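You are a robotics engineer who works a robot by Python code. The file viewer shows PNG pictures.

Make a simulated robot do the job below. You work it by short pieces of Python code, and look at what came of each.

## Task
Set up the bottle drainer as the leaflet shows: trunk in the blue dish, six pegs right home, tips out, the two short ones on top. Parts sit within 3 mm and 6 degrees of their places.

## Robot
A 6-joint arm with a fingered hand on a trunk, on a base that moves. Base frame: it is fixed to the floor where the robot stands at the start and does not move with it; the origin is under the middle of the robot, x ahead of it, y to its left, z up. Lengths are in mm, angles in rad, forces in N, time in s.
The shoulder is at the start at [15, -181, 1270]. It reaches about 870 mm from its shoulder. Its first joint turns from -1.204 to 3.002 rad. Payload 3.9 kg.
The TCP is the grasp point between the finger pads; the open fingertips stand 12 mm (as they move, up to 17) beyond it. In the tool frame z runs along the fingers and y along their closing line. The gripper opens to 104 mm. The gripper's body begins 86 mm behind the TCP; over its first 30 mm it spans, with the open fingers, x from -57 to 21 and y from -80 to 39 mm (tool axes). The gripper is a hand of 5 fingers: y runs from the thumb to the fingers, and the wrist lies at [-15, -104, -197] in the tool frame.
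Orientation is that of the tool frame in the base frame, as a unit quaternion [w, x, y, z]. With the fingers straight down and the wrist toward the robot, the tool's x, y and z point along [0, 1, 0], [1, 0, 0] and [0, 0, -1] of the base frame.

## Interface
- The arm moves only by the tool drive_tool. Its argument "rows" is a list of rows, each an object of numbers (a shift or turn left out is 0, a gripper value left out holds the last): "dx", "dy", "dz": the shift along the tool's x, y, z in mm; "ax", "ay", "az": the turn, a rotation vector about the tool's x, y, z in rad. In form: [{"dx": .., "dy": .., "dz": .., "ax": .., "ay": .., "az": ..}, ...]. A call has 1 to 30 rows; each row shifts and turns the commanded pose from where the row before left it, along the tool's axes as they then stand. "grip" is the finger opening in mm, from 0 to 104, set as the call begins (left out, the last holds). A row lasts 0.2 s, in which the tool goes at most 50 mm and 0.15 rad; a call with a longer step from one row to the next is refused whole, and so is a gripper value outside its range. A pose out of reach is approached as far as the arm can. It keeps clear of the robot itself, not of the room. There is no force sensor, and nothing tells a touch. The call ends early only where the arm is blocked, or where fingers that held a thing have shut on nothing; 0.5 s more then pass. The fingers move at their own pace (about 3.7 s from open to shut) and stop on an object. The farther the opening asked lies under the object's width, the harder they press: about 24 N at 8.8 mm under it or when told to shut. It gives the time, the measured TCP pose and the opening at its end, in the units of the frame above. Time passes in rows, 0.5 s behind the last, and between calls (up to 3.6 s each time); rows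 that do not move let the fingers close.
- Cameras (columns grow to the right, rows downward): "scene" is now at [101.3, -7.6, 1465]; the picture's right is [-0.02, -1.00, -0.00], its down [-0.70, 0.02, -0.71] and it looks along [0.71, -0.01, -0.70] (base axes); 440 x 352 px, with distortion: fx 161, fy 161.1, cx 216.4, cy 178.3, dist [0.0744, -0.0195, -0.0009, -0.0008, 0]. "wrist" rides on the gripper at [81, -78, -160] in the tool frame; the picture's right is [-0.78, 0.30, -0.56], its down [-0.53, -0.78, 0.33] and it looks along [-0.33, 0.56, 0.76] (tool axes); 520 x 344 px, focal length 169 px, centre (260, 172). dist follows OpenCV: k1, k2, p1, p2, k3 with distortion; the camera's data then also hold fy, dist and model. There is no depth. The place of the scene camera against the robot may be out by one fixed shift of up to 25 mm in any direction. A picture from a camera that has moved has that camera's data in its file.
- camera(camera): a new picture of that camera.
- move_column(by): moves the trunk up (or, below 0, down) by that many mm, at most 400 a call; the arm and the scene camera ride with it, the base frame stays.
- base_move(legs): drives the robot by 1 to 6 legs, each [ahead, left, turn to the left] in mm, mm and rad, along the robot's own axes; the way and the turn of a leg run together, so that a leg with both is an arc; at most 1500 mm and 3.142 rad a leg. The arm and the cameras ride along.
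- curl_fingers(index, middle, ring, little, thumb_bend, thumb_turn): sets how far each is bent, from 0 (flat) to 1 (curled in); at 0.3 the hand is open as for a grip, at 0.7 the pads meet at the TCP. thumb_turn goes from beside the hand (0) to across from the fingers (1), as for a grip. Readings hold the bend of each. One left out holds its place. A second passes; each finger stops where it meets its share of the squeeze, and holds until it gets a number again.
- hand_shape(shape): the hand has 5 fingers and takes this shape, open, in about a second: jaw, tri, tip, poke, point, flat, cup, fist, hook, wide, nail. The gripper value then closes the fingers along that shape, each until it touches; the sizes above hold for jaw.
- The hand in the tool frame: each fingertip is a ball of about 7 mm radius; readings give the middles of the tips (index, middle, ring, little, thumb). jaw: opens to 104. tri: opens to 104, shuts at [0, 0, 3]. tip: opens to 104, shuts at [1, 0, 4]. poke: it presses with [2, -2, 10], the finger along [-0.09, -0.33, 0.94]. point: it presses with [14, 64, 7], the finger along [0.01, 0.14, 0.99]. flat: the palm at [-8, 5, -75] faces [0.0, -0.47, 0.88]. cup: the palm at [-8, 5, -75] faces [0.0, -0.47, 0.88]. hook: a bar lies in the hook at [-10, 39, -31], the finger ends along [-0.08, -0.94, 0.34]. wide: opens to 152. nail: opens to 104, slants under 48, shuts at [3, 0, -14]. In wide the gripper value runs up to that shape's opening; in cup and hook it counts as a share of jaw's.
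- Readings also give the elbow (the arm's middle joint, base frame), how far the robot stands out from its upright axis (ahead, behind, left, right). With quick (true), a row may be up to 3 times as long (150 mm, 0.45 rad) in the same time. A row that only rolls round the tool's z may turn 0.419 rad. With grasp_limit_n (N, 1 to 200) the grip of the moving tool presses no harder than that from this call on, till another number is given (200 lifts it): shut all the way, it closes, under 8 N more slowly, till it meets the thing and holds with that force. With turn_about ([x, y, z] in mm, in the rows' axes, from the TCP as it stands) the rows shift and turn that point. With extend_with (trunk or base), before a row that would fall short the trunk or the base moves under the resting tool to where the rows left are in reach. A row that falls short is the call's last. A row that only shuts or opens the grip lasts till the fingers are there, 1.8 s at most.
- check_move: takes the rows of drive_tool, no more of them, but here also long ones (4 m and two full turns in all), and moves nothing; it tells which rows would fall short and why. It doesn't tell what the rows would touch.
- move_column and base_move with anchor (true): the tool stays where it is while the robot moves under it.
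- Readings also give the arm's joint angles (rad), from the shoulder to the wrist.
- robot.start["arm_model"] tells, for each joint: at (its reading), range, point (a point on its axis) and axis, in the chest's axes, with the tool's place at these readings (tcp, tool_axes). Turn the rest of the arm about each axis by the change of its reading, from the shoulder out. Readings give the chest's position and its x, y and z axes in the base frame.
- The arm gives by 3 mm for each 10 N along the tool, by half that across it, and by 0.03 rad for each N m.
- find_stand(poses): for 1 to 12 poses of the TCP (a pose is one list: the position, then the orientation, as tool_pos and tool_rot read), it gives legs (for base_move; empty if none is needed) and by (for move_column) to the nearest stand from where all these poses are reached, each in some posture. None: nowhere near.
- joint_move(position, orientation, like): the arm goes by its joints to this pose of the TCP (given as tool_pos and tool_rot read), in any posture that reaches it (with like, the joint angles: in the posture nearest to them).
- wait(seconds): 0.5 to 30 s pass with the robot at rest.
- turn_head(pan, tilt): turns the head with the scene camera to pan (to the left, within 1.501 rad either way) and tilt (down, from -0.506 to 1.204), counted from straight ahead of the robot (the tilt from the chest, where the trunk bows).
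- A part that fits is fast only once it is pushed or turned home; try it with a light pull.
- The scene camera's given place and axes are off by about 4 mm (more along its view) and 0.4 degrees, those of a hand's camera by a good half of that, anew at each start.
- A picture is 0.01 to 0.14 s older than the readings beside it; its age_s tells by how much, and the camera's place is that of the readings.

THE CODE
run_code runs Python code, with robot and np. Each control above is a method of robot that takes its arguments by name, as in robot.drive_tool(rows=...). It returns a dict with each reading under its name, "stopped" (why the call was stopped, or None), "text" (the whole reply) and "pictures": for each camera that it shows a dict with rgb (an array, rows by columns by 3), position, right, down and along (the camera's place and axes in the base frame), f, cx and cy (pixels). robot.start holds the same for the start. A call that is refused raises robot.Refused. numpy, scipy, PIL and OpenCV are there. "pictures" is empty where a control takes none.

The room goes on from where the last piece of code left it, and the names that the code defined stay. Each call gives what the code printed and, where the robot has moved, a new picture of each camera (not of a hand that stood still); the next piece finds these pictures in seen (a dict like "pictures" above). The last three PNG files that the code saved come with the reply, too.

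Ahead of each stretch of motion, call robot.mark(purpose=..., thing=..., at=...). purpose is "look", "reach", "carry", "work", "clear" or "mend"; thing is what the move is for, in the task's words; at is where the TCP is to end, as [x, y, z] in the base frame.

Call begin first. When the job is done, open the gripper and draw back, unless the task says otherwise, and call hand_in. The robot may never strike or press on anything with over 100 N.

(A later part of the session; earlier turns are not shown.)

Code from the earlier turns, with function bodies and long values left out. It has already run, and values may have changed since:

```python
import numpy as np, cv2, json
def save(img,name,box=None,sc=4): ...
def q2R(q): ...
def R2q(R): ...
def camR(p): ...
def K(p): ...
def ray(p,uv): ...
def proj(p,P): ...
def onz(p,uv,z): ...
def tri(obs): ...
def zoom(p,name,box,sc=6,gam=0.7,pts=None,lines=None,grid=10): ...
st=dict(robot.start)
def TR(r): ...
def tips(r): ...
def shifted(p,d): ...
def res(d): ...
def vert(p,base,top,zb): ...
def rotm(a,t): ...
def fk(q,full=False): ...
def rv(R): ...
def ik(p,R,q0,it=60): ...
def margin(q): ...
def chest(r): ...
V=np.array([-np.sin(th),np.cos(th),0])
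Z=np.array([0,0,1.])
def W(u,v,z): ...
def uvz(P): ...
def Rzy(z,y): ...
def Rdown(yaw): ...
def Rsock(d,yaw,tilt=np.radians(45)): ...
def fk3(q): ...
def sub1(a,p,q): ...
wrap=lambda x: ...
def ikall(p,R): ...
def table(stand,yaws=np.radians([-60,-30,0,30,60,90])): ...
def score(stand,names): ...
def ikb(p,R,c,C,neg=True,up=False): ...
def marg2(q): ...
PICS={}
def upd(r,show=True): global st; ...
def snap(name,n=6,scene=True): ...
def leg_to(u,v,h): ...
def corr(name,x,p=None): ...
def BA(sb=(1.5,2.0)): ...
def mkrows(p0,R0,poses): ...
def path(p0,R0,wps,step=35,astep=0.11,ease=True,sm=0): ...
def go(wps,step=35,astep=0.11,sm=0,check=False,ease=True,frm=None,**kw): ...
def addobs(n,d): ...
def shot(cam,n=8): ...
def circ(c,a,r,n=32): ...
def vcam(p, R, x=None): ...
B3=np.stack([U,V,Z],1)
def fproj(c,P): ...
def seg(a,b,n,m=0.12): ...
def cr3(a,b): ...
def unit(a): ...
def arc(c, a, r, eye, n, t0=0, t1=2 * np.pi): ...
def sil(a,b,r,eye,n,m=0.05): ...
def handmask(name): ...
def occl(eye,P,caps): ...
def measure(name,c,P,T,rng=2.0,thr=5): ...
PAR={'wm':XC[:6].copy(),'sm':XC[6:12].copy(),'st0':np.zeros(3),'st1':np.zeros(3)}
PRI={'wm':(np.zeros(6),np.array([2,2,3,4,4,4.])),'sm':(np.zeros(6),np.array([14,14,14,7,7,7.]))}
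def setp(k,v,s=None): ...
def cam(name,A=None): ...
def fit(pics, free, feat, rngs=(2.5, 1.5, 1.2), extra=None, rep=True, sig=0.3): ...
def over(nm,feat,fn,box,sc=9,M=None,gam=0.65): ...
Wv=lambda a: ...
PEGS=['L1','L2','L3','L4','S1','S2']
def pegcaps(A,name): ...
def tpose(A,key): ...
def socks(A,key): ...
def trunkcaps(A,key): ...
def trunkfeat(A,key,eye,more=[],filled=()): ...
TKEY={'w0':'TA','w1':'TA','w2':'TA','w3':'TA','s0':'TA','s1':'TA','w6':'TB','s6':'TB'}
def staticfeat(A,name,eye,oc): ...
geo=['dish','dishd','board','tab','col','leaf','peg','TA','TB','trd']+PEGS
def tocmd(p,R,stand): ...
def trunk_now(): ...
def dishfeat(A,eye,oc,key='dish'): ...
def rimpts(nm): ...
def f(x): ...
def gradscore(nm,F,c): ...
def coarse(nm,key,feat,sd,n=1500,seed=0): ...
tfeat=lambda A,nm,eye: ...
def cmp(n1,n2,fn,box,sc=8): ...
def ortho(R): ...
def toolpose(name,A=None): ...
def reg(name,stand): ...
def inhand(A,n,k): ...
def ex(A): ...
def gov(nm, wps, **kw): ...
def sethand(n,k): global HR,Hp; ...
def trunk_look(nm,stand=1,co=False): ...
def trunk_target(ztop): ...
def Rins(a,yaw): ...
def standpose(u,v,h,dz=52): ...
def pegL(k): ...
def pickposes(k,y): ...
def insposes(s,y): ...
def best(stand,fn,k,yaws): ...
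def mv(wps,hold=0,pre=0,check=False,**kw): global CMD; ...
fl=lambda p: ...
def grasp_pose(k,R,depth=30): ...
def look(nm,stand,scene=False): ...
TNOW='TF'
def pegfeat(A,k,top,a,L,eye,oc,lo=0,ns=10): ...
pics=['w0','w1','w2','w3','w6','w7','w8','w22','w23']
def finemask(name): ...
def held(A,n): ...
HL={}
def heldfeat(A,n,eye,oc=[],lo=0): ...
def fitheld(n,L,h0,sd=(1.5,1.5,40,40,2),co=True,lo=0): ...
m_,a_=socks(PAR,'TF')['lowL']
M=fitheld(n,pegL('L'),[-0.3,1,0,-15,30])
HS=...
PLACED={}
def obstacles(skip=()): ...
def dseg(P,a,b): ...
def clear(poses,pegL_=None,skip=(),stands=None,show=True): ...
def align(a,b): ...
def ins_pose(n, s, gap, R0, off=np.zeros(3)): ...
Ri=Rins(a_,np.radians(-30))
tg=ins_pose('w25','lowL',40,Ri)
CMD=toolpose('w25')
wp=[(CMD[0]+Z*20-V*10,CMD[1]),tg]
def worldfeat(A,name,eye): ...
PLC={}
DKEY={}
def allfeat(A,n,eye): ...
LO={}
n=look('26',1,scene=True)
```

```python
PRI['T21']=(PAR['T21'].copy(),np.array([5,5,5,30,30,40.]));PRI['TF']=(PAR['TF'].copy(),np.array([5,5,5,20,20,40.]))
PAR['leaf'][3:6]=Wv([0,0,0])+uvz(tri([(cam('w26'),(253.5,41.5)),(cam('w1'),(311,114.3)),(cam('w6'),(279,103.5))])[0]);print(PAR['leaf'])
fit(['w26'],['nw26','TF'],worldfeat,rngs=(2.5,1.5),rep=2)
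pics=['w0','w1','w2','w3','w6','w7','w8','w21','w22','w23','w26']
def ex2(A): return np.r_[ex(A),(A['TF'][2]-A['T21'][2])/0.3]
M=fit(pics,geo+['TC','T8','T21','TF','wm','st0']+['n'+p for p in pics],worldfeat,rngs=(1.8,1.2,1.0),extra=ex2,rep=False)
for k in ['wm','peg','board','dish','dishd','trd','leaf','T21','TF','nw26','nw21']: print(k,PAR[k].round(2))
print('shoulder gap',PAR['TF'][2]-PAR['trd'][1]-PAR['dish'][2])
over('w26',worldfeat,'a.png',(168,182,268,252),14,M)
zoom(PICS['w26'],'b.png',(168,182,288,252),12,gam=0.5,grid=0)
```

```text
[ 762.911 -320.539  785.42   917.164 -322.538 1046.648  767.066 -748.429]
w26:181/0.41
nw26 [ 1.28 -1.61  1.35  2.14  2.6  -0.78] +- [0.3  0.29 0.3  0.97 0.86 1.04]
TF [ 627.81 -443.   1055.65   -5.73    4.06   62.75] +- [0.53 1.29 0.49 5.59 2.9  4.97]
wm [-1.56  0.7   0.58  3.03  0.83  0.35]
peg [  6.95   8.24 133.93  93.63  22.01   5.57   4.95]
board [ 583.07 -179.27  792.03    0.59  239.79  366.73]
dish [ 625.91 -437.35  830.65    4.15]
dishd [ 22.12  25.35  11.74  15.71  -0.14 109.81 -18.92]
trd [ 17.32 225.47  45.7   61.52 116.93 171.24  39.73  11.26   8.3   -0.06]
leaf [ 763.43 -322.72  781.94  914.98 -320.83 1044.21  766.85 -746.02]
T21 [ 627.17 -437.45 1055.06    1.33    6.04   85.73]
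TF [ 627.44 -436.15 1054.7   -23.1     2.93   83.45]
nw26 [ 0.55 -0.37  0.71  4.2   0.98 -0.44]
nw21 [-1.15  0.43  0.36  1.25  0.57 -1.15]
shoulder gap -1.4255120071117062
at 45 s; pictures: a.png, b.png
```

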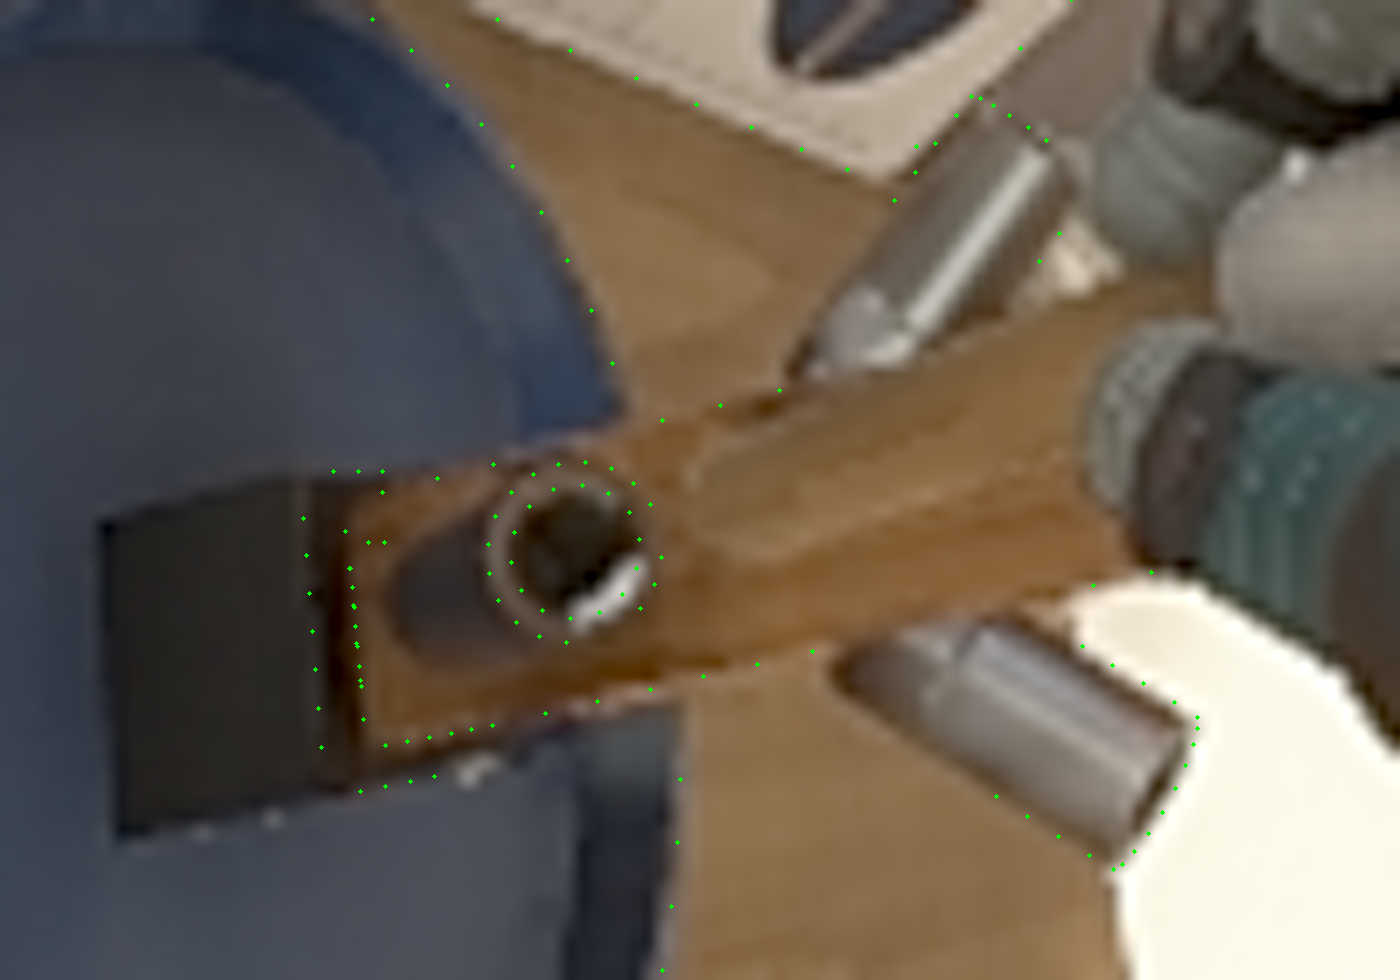

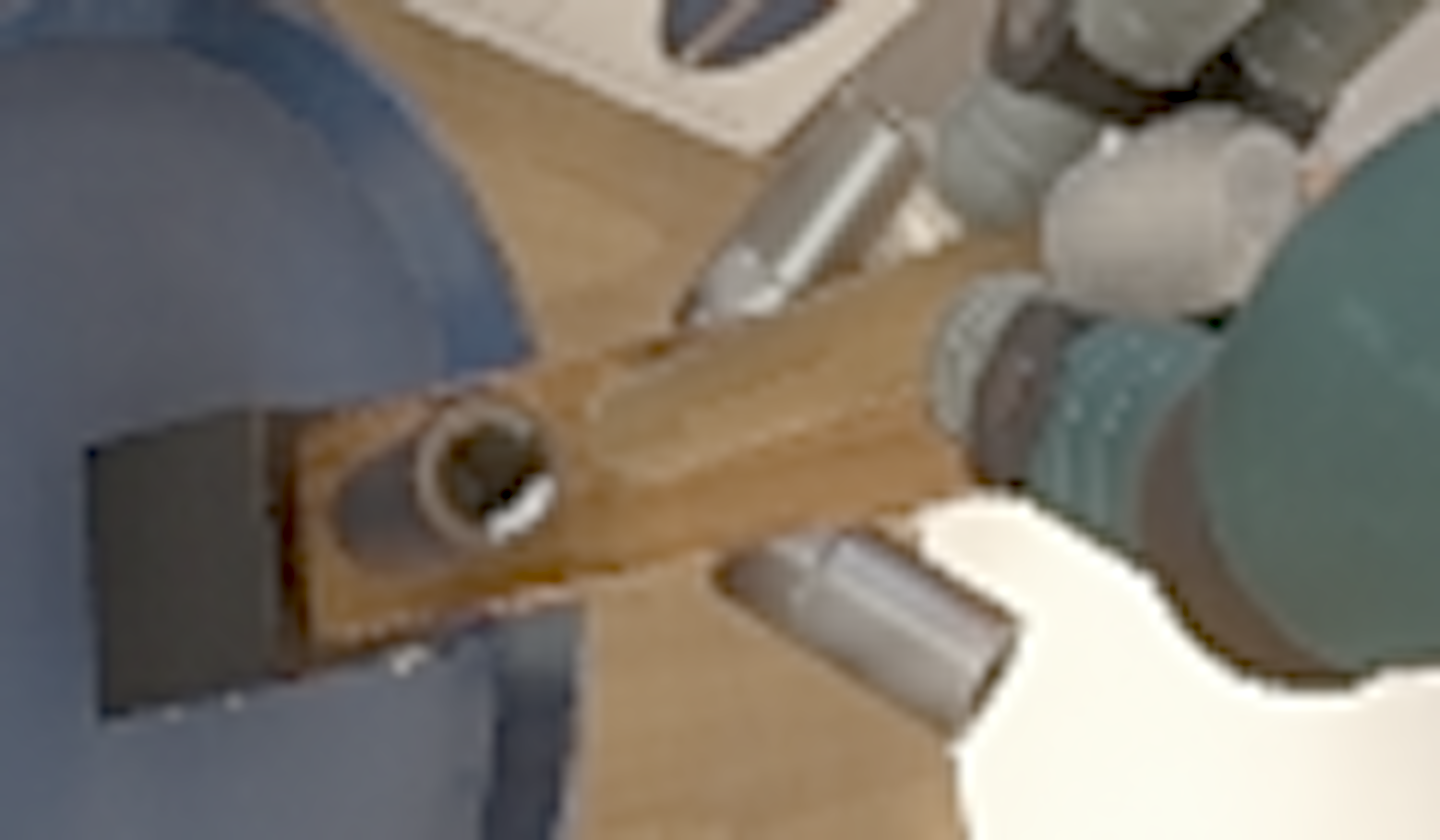

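```python
_dishfeat=dishfeat
def dishfeat(A,eye,oc,key='dish',filled=False):
    F=_dishfeat(A,eye,oc,key);hid=[(eye,eye+1,1e4)]
    c=Wv(A[key][:3]);R=B3@rotm(Z,np.radians(A[key][3]));bu,bv=A['dishd'][:2];e=(B3@rotm(Z,np.radians(PAR[key][3]))).T@(eye-Wv(PAR[key][:3]));hb=A['bossh'][0]
    for sx in(1,-1):
        for sy in(1,-1):
            p=c+R@[sx*bu,sy*bv,0];F.append(('bossv',)+seg(p,p-Z*hb,5,0.15)+(oc if (e[0]*sx>22)!=(e[1]*sy>25.4) and unit(e)[2]<0.9 else hid,))
        for i in(0,1):
            p=(lambda a:c+R@[sx*bu,a*bv,-hb]) if i==0 else (lambda a:c+R@[a*bu,sx*bv,-hb])
            F.append(('bossb',)+seg(p(-1),p(1),7,0.12)+(oc if unit(e)[i]*sx>0.4 else hid,))
    cover=any(np.linalg.norm(b-Wv(PAR[key][:3]))<25 for a,b,r in oc if r==25)
    return [f if not(cover and f[0]=='hole') else f[:3]+(hid,) for f in F]
setp('bossh',[33],[4])
def tie(A,k,dk='dish',st_=2.0):
    t,R=tpose(A,k);return np.r_[(uvz(t-R[:,2]*245)[:2]-A[dk][:2])/0.4,A[k][3:5]/st_]
PAR['TF']=np.r_[626,-437.3,1055.5,0,0,83];PRI['TF']=(PAR['TF'].copy(),np.array([8,8,8,20,20,40.]))
def ex2(A): return np.r_[ex(A),(A['TF'][2]-A['T21'][2])/0.3,tie(A,'TF',st_=1.5),tie(A,'T21',st_=3)]
M=fit(pics,geo+['bossh','TC','T8','T21','TF','wm','st0']+['n'+p for p in pics],worldfeat,rngs=(1.8,1.2,1.0,1.0),extra=ex2,rep=False)
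for k in ['wm','peg','board','dish','dishd','bossh','trd','leaf','T21','TF']+['n'+p for p in pics]: print(k,PAR[k].round(2))
print('shoulder gap',PAR['TF'][2]-PAR['trd'][1]-PAR['dish'][2])
over('w26',worldfeat,'a.png',(168,182,268,252),14,M)
def pregrasp(n,k):
    t,R=toolpose(n);top,a,L=pegcaps(PAR,'w1')[k];p=R.T@(top-t);print('pre-grasp top in tool',p,R.T@a);return 4-p[2]
def report(n,s):
    top,a=held(PAR,n);m,ax=socks(PAR,TKEY[n])[s];e=top-a*HL[n]-m;R=toolpose(n)[1];lat=e-ax*(e@ax)
    print('gap %.2f'%(e@ax),'lateral (tool xy)',(R.T@lat)[:2].round(2),'axis err mrad',((R.T@(ax-a))[:2]*1e3).round(),'vis-cmd (tool)',(R.T@(toolpose(n)[0]-CMD[0])).round(1),(R.T@rv(R@CMD[1].T)*1e3).round());return e@ax
for n in('w24','w25'): fit([n],['n'+n],worldfeat,rngs=(1.5,1.0),rep=False)
d0=pregrasp('w24','L4')
M=fitheld('w25',pegL('L'),np.r_[PAR['hw25'][:4],d0],sd=(2,2,40,40,0.4))
M=fitheld('w26',pegL('L'),PAR['hw25'],sd=(1,1,20,20,0.4));report('w26','lowL')
over('w26',heldfeat,'b.png',(200,175,290,245),14,M)
```

```text
wm [-1.57  0.95  0.8   3.3   1.29  0.57]
peg [  6.95   8.24 133.91  93.62  22.     5.47   4.95]
board [ 583.17 -179.43  791.89    0.6   239.88  366.57]
dish [ 626.02 -437.48  830.76    4.22]
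dishd [ 22.3   25.49  11.74  15.74  -0.09 109.74 -18.96]
bossh [34.11]
trd [ 17.33 223.57  45.68  61.47 116.81 171.07  39.78  11.25   8.3   -0.05]
leaf [ 763.49 -322.97  781.88  913.41 -321.13 1044.82  767.09 -745.75]
T21 [ 626.81 -437.43 1055.32    0.71    3.84   85.58]
TF [ 626.56 -437.51 1055.09   -0.21    0.49   94.83]
nw0 [ 0.12 -0.05  0.11  0.01  0.99 -0.61]
nw1 [-0.11 -1.33 -0.64  0.57  1.06  2.06]
nw2 [ 0.02  0.42 -0.19 -0.6  -0.57  1.02]
nw3 [ 0.72  0.31  0.53 -1.07 -2.63  0.98]
nw6 [-0.05 -0.06 -0.07  0.82 -1.99 -0.  ]
nw7 [ 0.36  1.05 -0.35 -0.6   0.19  1.04]
nw8 [-0.46 -0.49  0.12 -3.15  0.91 -0.54]
nw21 [-1.22  0.52  0.36  1.15  0.22 -1.17]
nw22 [ 0.42  0.19 -0.11 -0.58 -0.92  1.19]
nw23 [-0.1  -0.06  0.16  0.3  -0.38 -1.56]
nw26 [ 0.14 -0.53  0.43  4.4  -0.84 -0.94]
shoulder gap 0.7580431011758719
pre-grasp top in tool [ -0.191  -0.379 -24.813] [-0.     0.003 -1.   ]
w25:49/0.12
hw25 [ -1.13   1.34   4.82 -29.55  28.82] +- [0.22 0.25 2.18 2.29 0.39]
end in tool [ -0.627  -1.767 109.045]
w26:47/0.26
hw26 [ -1.34   1.62  12.91 -36.1   28.99] +- [0.23 0.25 2.7  2.81 0.38]
end in tool [  0.013  -2.169 108.851]
gap 41.49 lateral (tool xy) [-3.6  2.1] axis err mrad [  6. -10.] vis-cmd (tool) [-1.9 -0.2 -0.4] [-5. -1. -3.]
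at 45 s; pictures: a.png, b.png
```

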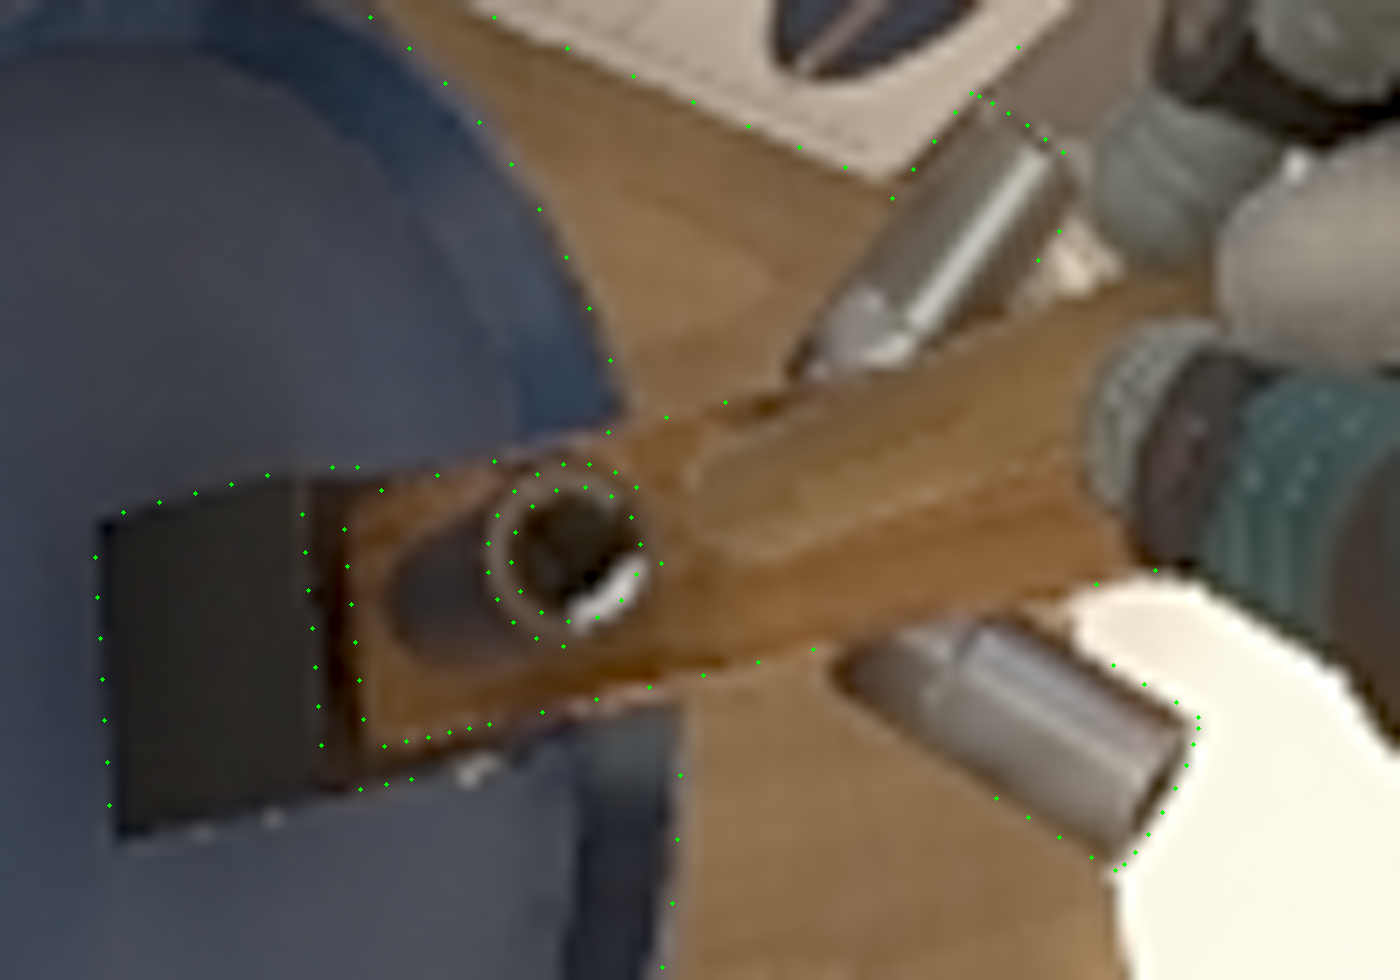

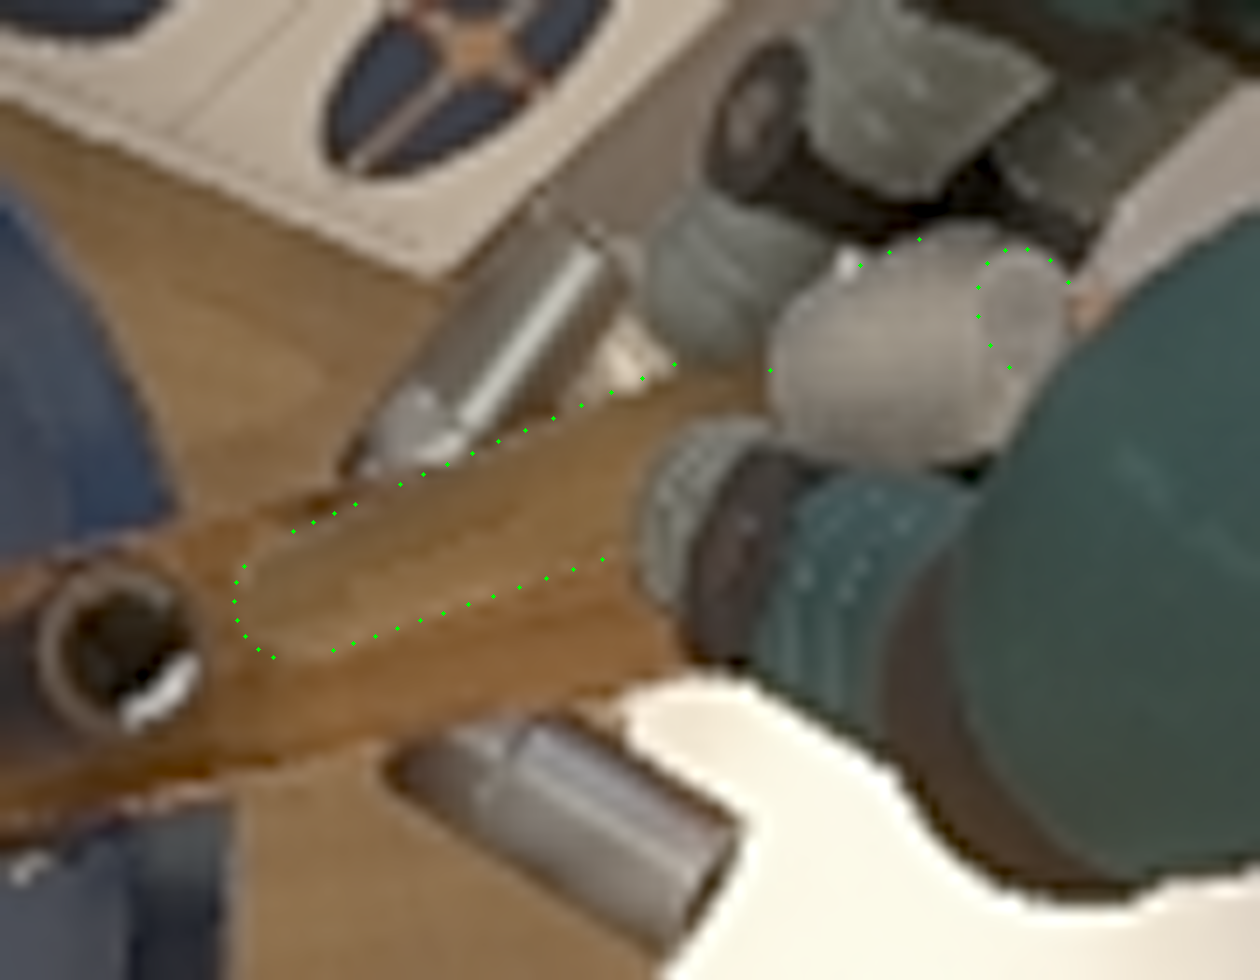

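```python
def ins_look(nm,s,prev,stand,lo=0,fitT=False,sd=(0.7,0.7,20,20,0.3),box=(180,175,290,255),scene=False,co=True):
    n=look(nm,stand,scene);PLC[n]=dict(PLACED);HL[n]=HL[prev];setp('h'+n,PAR['h'+prev],sd);finemask(n);LO[n]=lo
    fit([n],['n'+n],worldfeat,rngs=(2,1.2,1.0),rep=False)
    if fitT:
        k='T'+nm;setp(k,PAR[TKEY[prev]],[3,3,.3,12,12,20]);TKEY[n]=k
        fit([n],['n'+n,k],worldfeat,rngs=(1.5,1.0),extra=lambda A:tie(A,k,st_=10),rep=False);print(k,PAR[k].round(1))
    else: TKEY[n]=TKEY[prev]
    fitheld(n,HL[n],PAR['h'+prev],sd=sd,lo=lo,co=co)
    M=fit([n],['n'+n],allfeat,rngs=(1.0,),rep=2);g=report(n,s);print(st['fingertips'][:2],st['fingertips'][4])
    over(n,allfeat,'a.png',box,12,M);return n
CMD=toolpose('w26')
mv([ins_pose('w26','lowL',22,CMD[1]),ins_pose('w26','lowL',5,CMD[1])],step=12,hold=1)
ins_look('27','lowL','w26',1)
```

```text
t 46.0 stop None tcp uvz [ 615.144 -318.535  968.9  ] gap 5.4 q [0.284, 0.25, 0.0, 1.412, -0.822, -1.073, 0.583] base [24.1, 110.4, 0.305]
   rows 6 reading-cmd [ 0.6 -0.6 -1.2] [ 1.  5. -3.]
w27:49/0.27
hw27 [ -1.39   1.75  12.9  -51.39  29.1 ] +- [0.19 0.21 2.22 2.21 0.28]
end in tool [ -0.038  -3.633 108.664]
w27:197/0.25
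nw27 [ 0.28 -0.76  1.2   0.21 -0.9   1.67] +- [0.16 0.23 0.22 0.81 0.69 0.99]
gap 3.59 lateral (tool xy) [-0.35 -2.65] axis err mrad [ -2. -20.] vis-cmd (tool) [-0.  -0.7  1.5] [ 5. -2. -1.]
[[9.6, 6.8, 3.4], [-8.8, 10.3, 3.6]] [0.4, -10.1, 1.9]
at 46 s; pictures: scene, wrist, a.png
```

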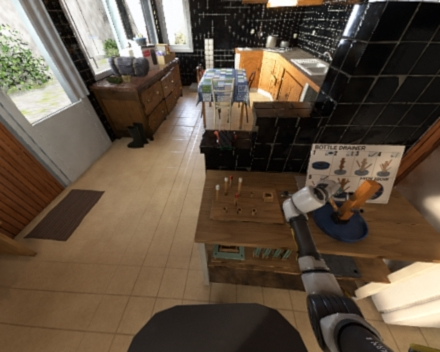

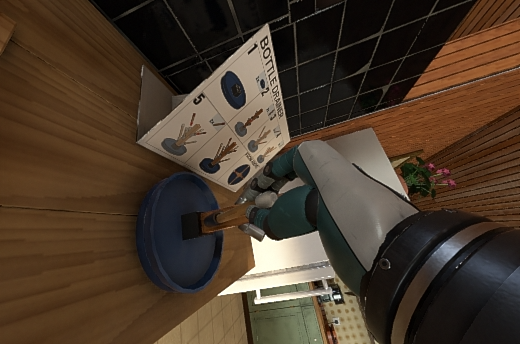

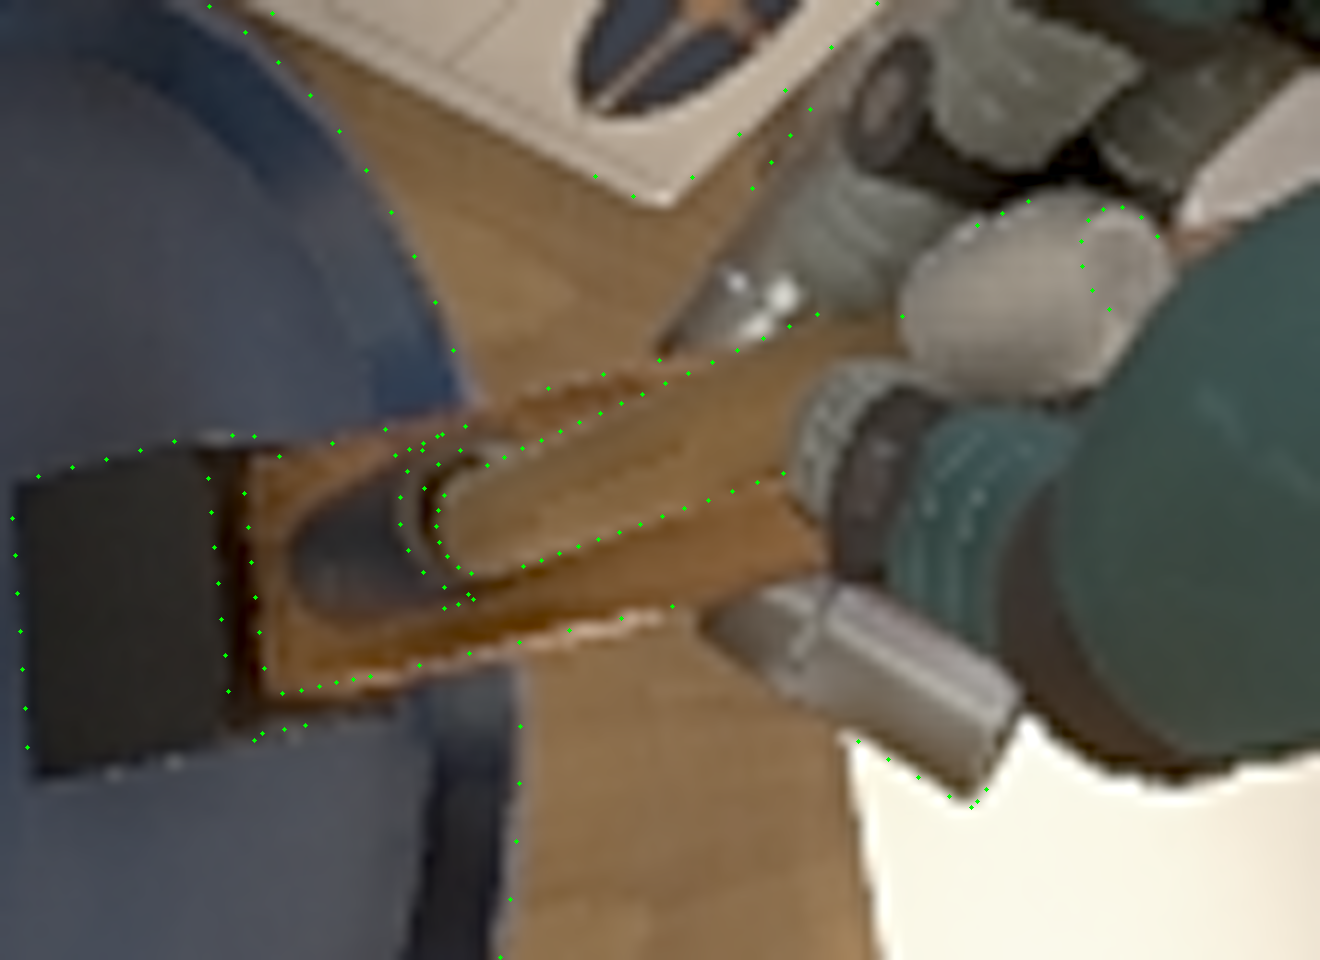

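```python
CMD=toolpose('w27')
mv([ins_pose('w27','lowL',2.5,CMD[1]),ins_pose('w27','lowL',-6,CMD[1])],step=2.5,astep=0.012,ease=False,hold=1)
ins_look('28','lowL','w27',1,lo=20)
```

```text
t 47.5 stop None tcp uvz [ 617.125 -324.346  961.9  ] gap 5.4 q [0.274, 0.264, 0.0, 1.386, -0.838, -1.031, 0.628] base [24.1, 110.4, 0.305]
   rows 7 reading-cmd [2.1 0.6 0.4] [ 2. -2. -3.]
w28:40/0.22
hw28 [ -1.34   1.59  11.31 -59.09  29.12] +- [0.26 0.28 8.32 8.68 0.29]
end in tool [ -0.157  -4.594 108.607]
w28:178/0.24
nw28 [-1.04 -0.18  0.39  1.17 -0.73  2.07] +- [0.15 0.24 0.22 0.85 0.69 1.04]
gap -5.64 lateral (tool xy) [0.76 0.16] axis err mrad [ 1. -7.] vis-cmd (tool) [ 0.6  1.  -0.3] [-1.  3.  5.]
[[9.6, 6.8, 3.4], [-8.8, 10.3, 3.6]] [0.4, -10.1, 1.9]
at 48 s; pictures: scene, wrist, a.png
```

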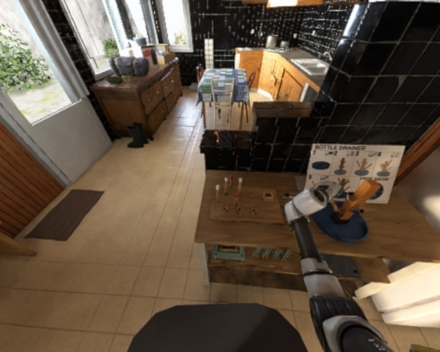

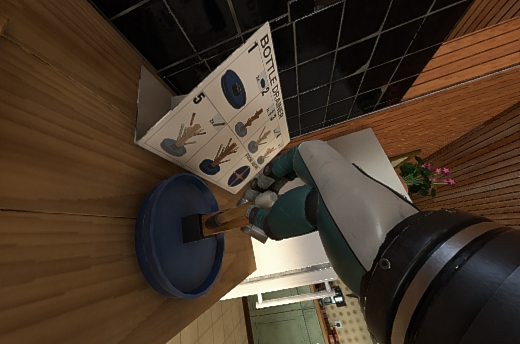

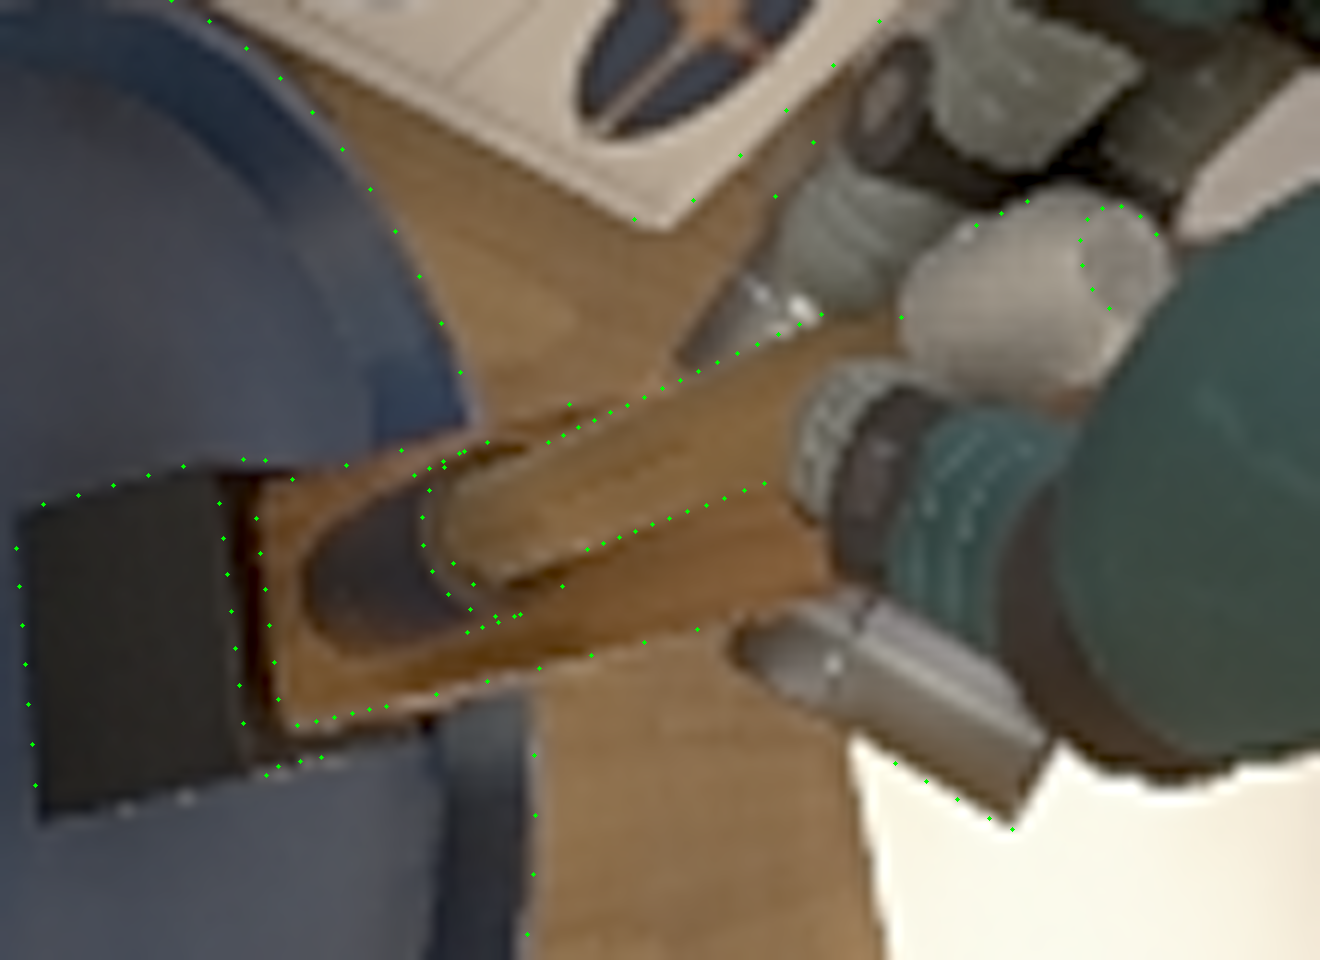

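```python
tg=ins_pose('w28','lowL',-26,CMD[1]);CMD=toolpose('w28')
robot.mark(purpose='work',thing='long peg',at=fl(tg[0]))
mv([tg],step=5,hold=1)
ins_look('29','lowL','w28',1,lo=40,sd=(0.5,0.5,20,20,2))
```

```text
t 49.2 stop None tcp uvz [ 616.571 -337.602  946.3  ] gap 5.4 q [0.262, 0.29, 0.0, 1.326, -0.848, -0.976, 0.682] base [24.1, 110.4, 0.305]
   rows 7 reading-cmd [0.3 0.2 0.2] [-3.  1.  1.]
w29:37/0.18
hw29 [ -1.1    1.47  22.45 -66.19  29.1 ] +- [ 0.31  0.35 10.26 11.11  0.7 ]
end in tool [  1.25   -5.45  108.559]
w29:168/0.23
nw29 [-0.5  -0.99 -0.4   0.48 -0.64 -0.7 ] +- [0.14 0.23 0.21 0.87 0.69 1.08]
gap -26.67 lateral (tool xy) [ 1.6  -0.78] axis err mrad [ 9. -7.] vis-cmd (tool) [0.4 0.1 0.7] [ 0. -2. -2.]
[[9.6, 6.8, 3.4], [-8.8, 10.3, 3.6]] [0.4, -10.1, 1.9]
at 49 s; pictures: scene, wrist, a.png
```

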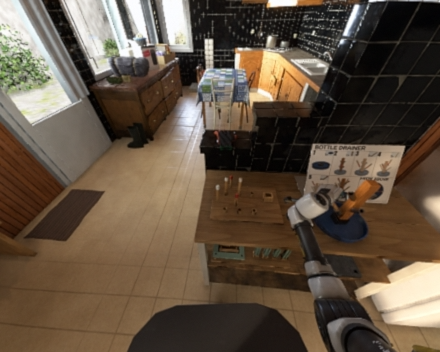

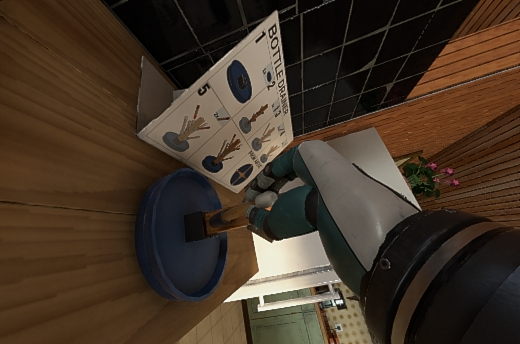

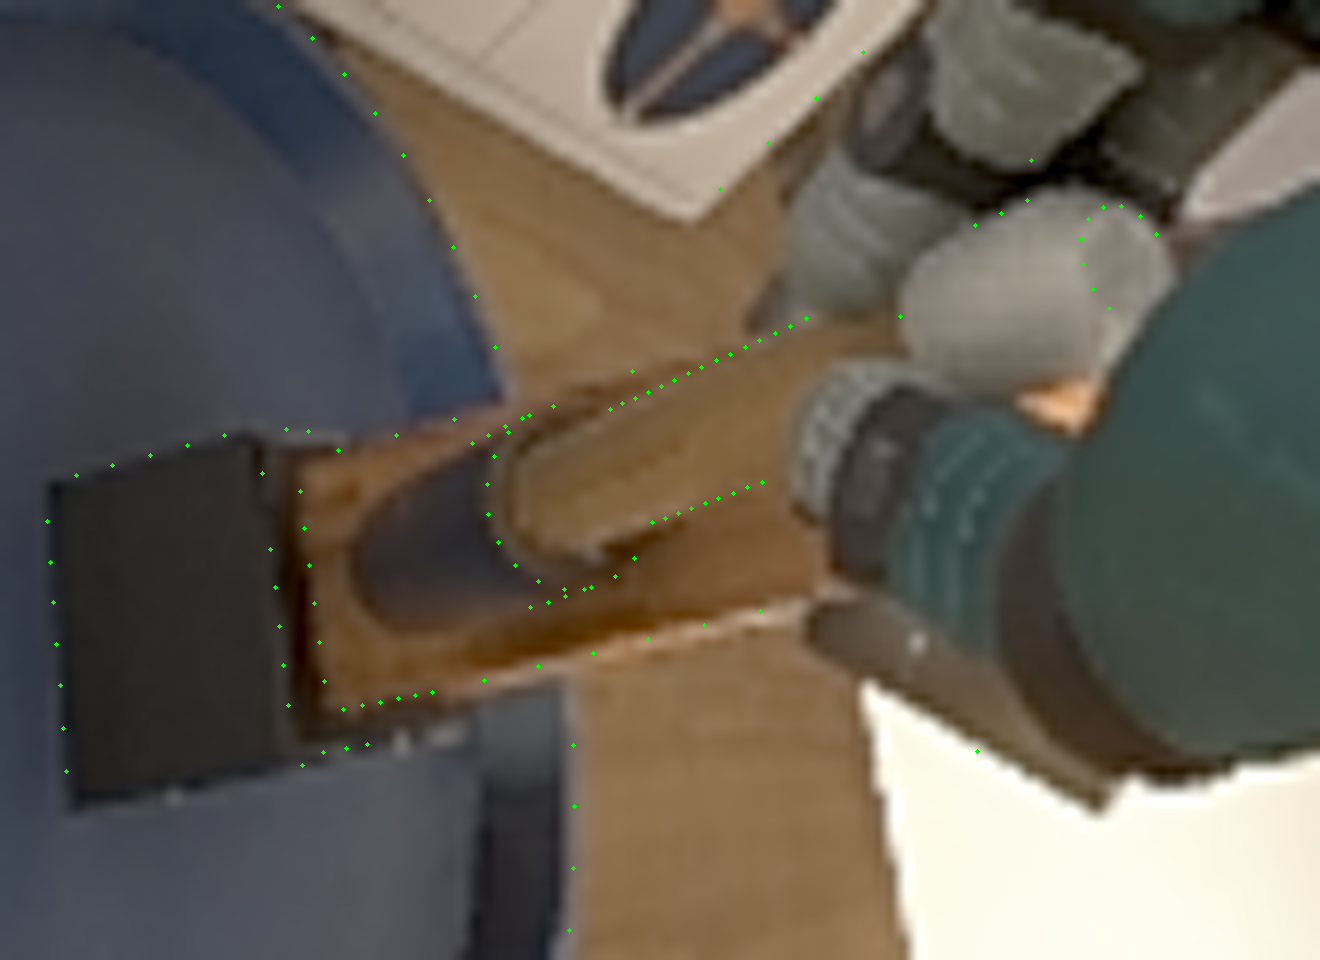

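```python
ax=socks(PAR,'TF')['lowL'][1];CMD=toolpose('w29')
mv([(CMD[0]-ax*6,CMD[1])],step=3,ease=False,hold=1)
ins_look('30','lowL','w29',1,lo=45,sd=(0.5,0.5,20,20,2),scene=True)
cmp('s26','s30','b.png',(300,150,400,250),10)
```

```text
t 50.1 stop None tcp uvz [ 617.622 -339.959  941.2  ] gap 5.4 q [0.262, 0.295, 0.0, 1.312, -0.852, -0.963, 0.696] base [24.1, 110.4, 0.305]
   rows 4 reading-cmd [0.6 1.8 0.3] [-0. -1.  4.]
w30:37/0.28
hw30 [ -0.95   1.63   3.82 -74.54  29.18] +- [ 0.31  0.37 10.65 11.99  0.69]
end in tool [ -0.553  -6.154 108.442]
w30:166/0.28
nw30 [-0.75 -0.95  0.41  1.88 -0.24 -2.34] +- [0.14 0.24 0.21 0.87 0.71 1.08]
gap -30.16 lateral (tool xy) [ 0.23 -1.17] axis err mrad [ -9. -14.] vis-cmd (tool) [ 0.3  0.3 -2.4] [-2.  1.  1.]
[[9.6, 6.1, 2.7], [-8.8, 10.3, 3.6]] [0.4, -10.1, 1.9]
at 50 s; pictures: scene, wrist, a.png, b.png
```

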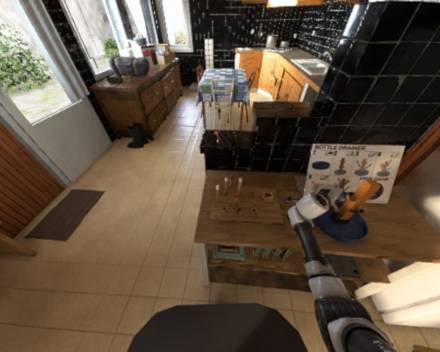

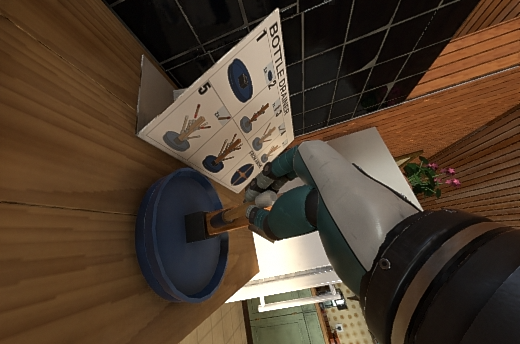

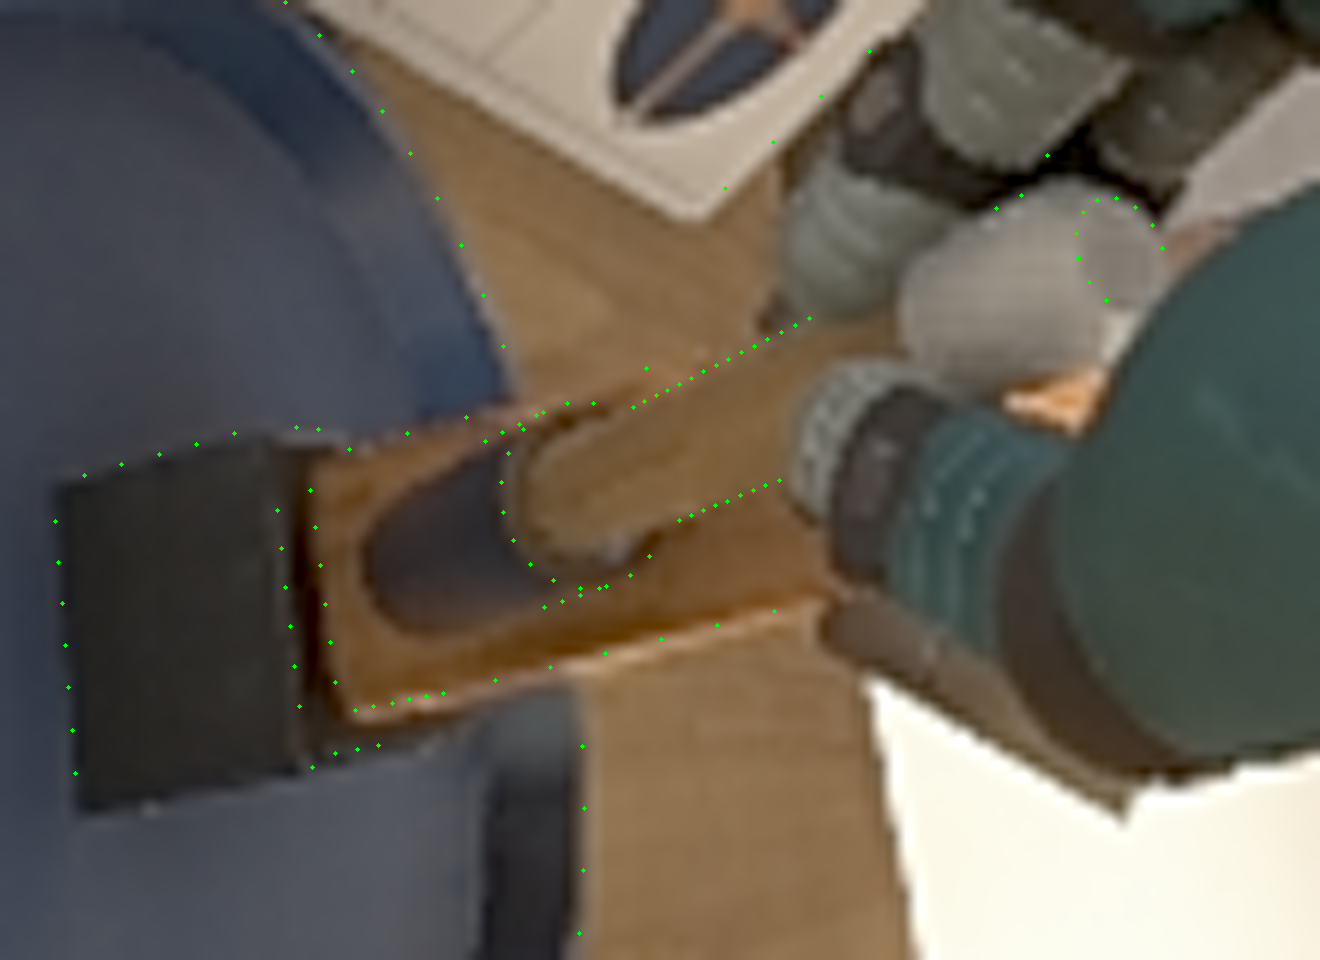

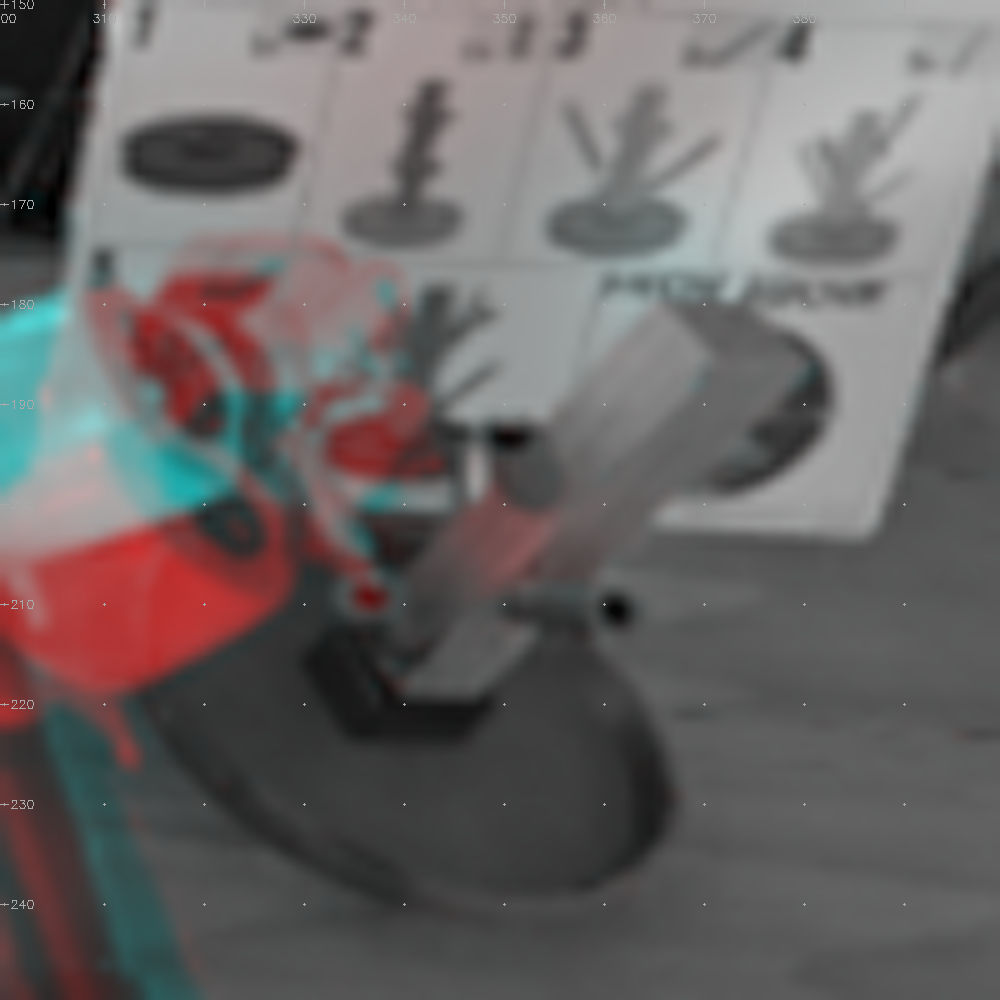

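```python
mv([(CMD[0]-ax*3.5,CMD[1])],step=2,ease=False,hold=1)
ins_look('31','lowL','w30',1,lo=45,sd=(0.5,0.5,20,20,2),scene=True)
cmp('s30','s31','b.png',(300,150,400,250),10)
```

```text
t 50.8 stop None tcp uvz [ 618.265 -341.314  942.5  ] gap 6.1 q [0.264, 0.3, 0.0, 1.306, -0.85, -0.958, 0.702] base [24.0, 110.5, 0.305]
   rows 3 reading-cmd [1.  2.7 4.3] [-2. -2.  4.]
w31:27/0.19
hw31 [ -1.13   1.33  22.36 -83.6   30.66] +- [ 0.32  0.37 12.74 13.67  0.83]
end in tool [  1.17   -7.267 106.871]
w31:157/0.27
nw31 [-0.79 -0.39 -0.49  0.84  0.38  0.66] +- [0.14 0.23 0.21 0.87 0.69 1.05]
gap -30.56 lateral (tool xy) [ 1.23 -1.07] axis err mrad [ 10. -19.] vis-cmd (tool) [-0.5  1.2 -4. ] [-6.  1.  1.]
[[9.6, 6.1, 2.7], [-10.2, 10.3, 4.1]] [0.4, -10.1, 1.9]
at 51 s; pictures: scene, wrist, a.png, b.png
```

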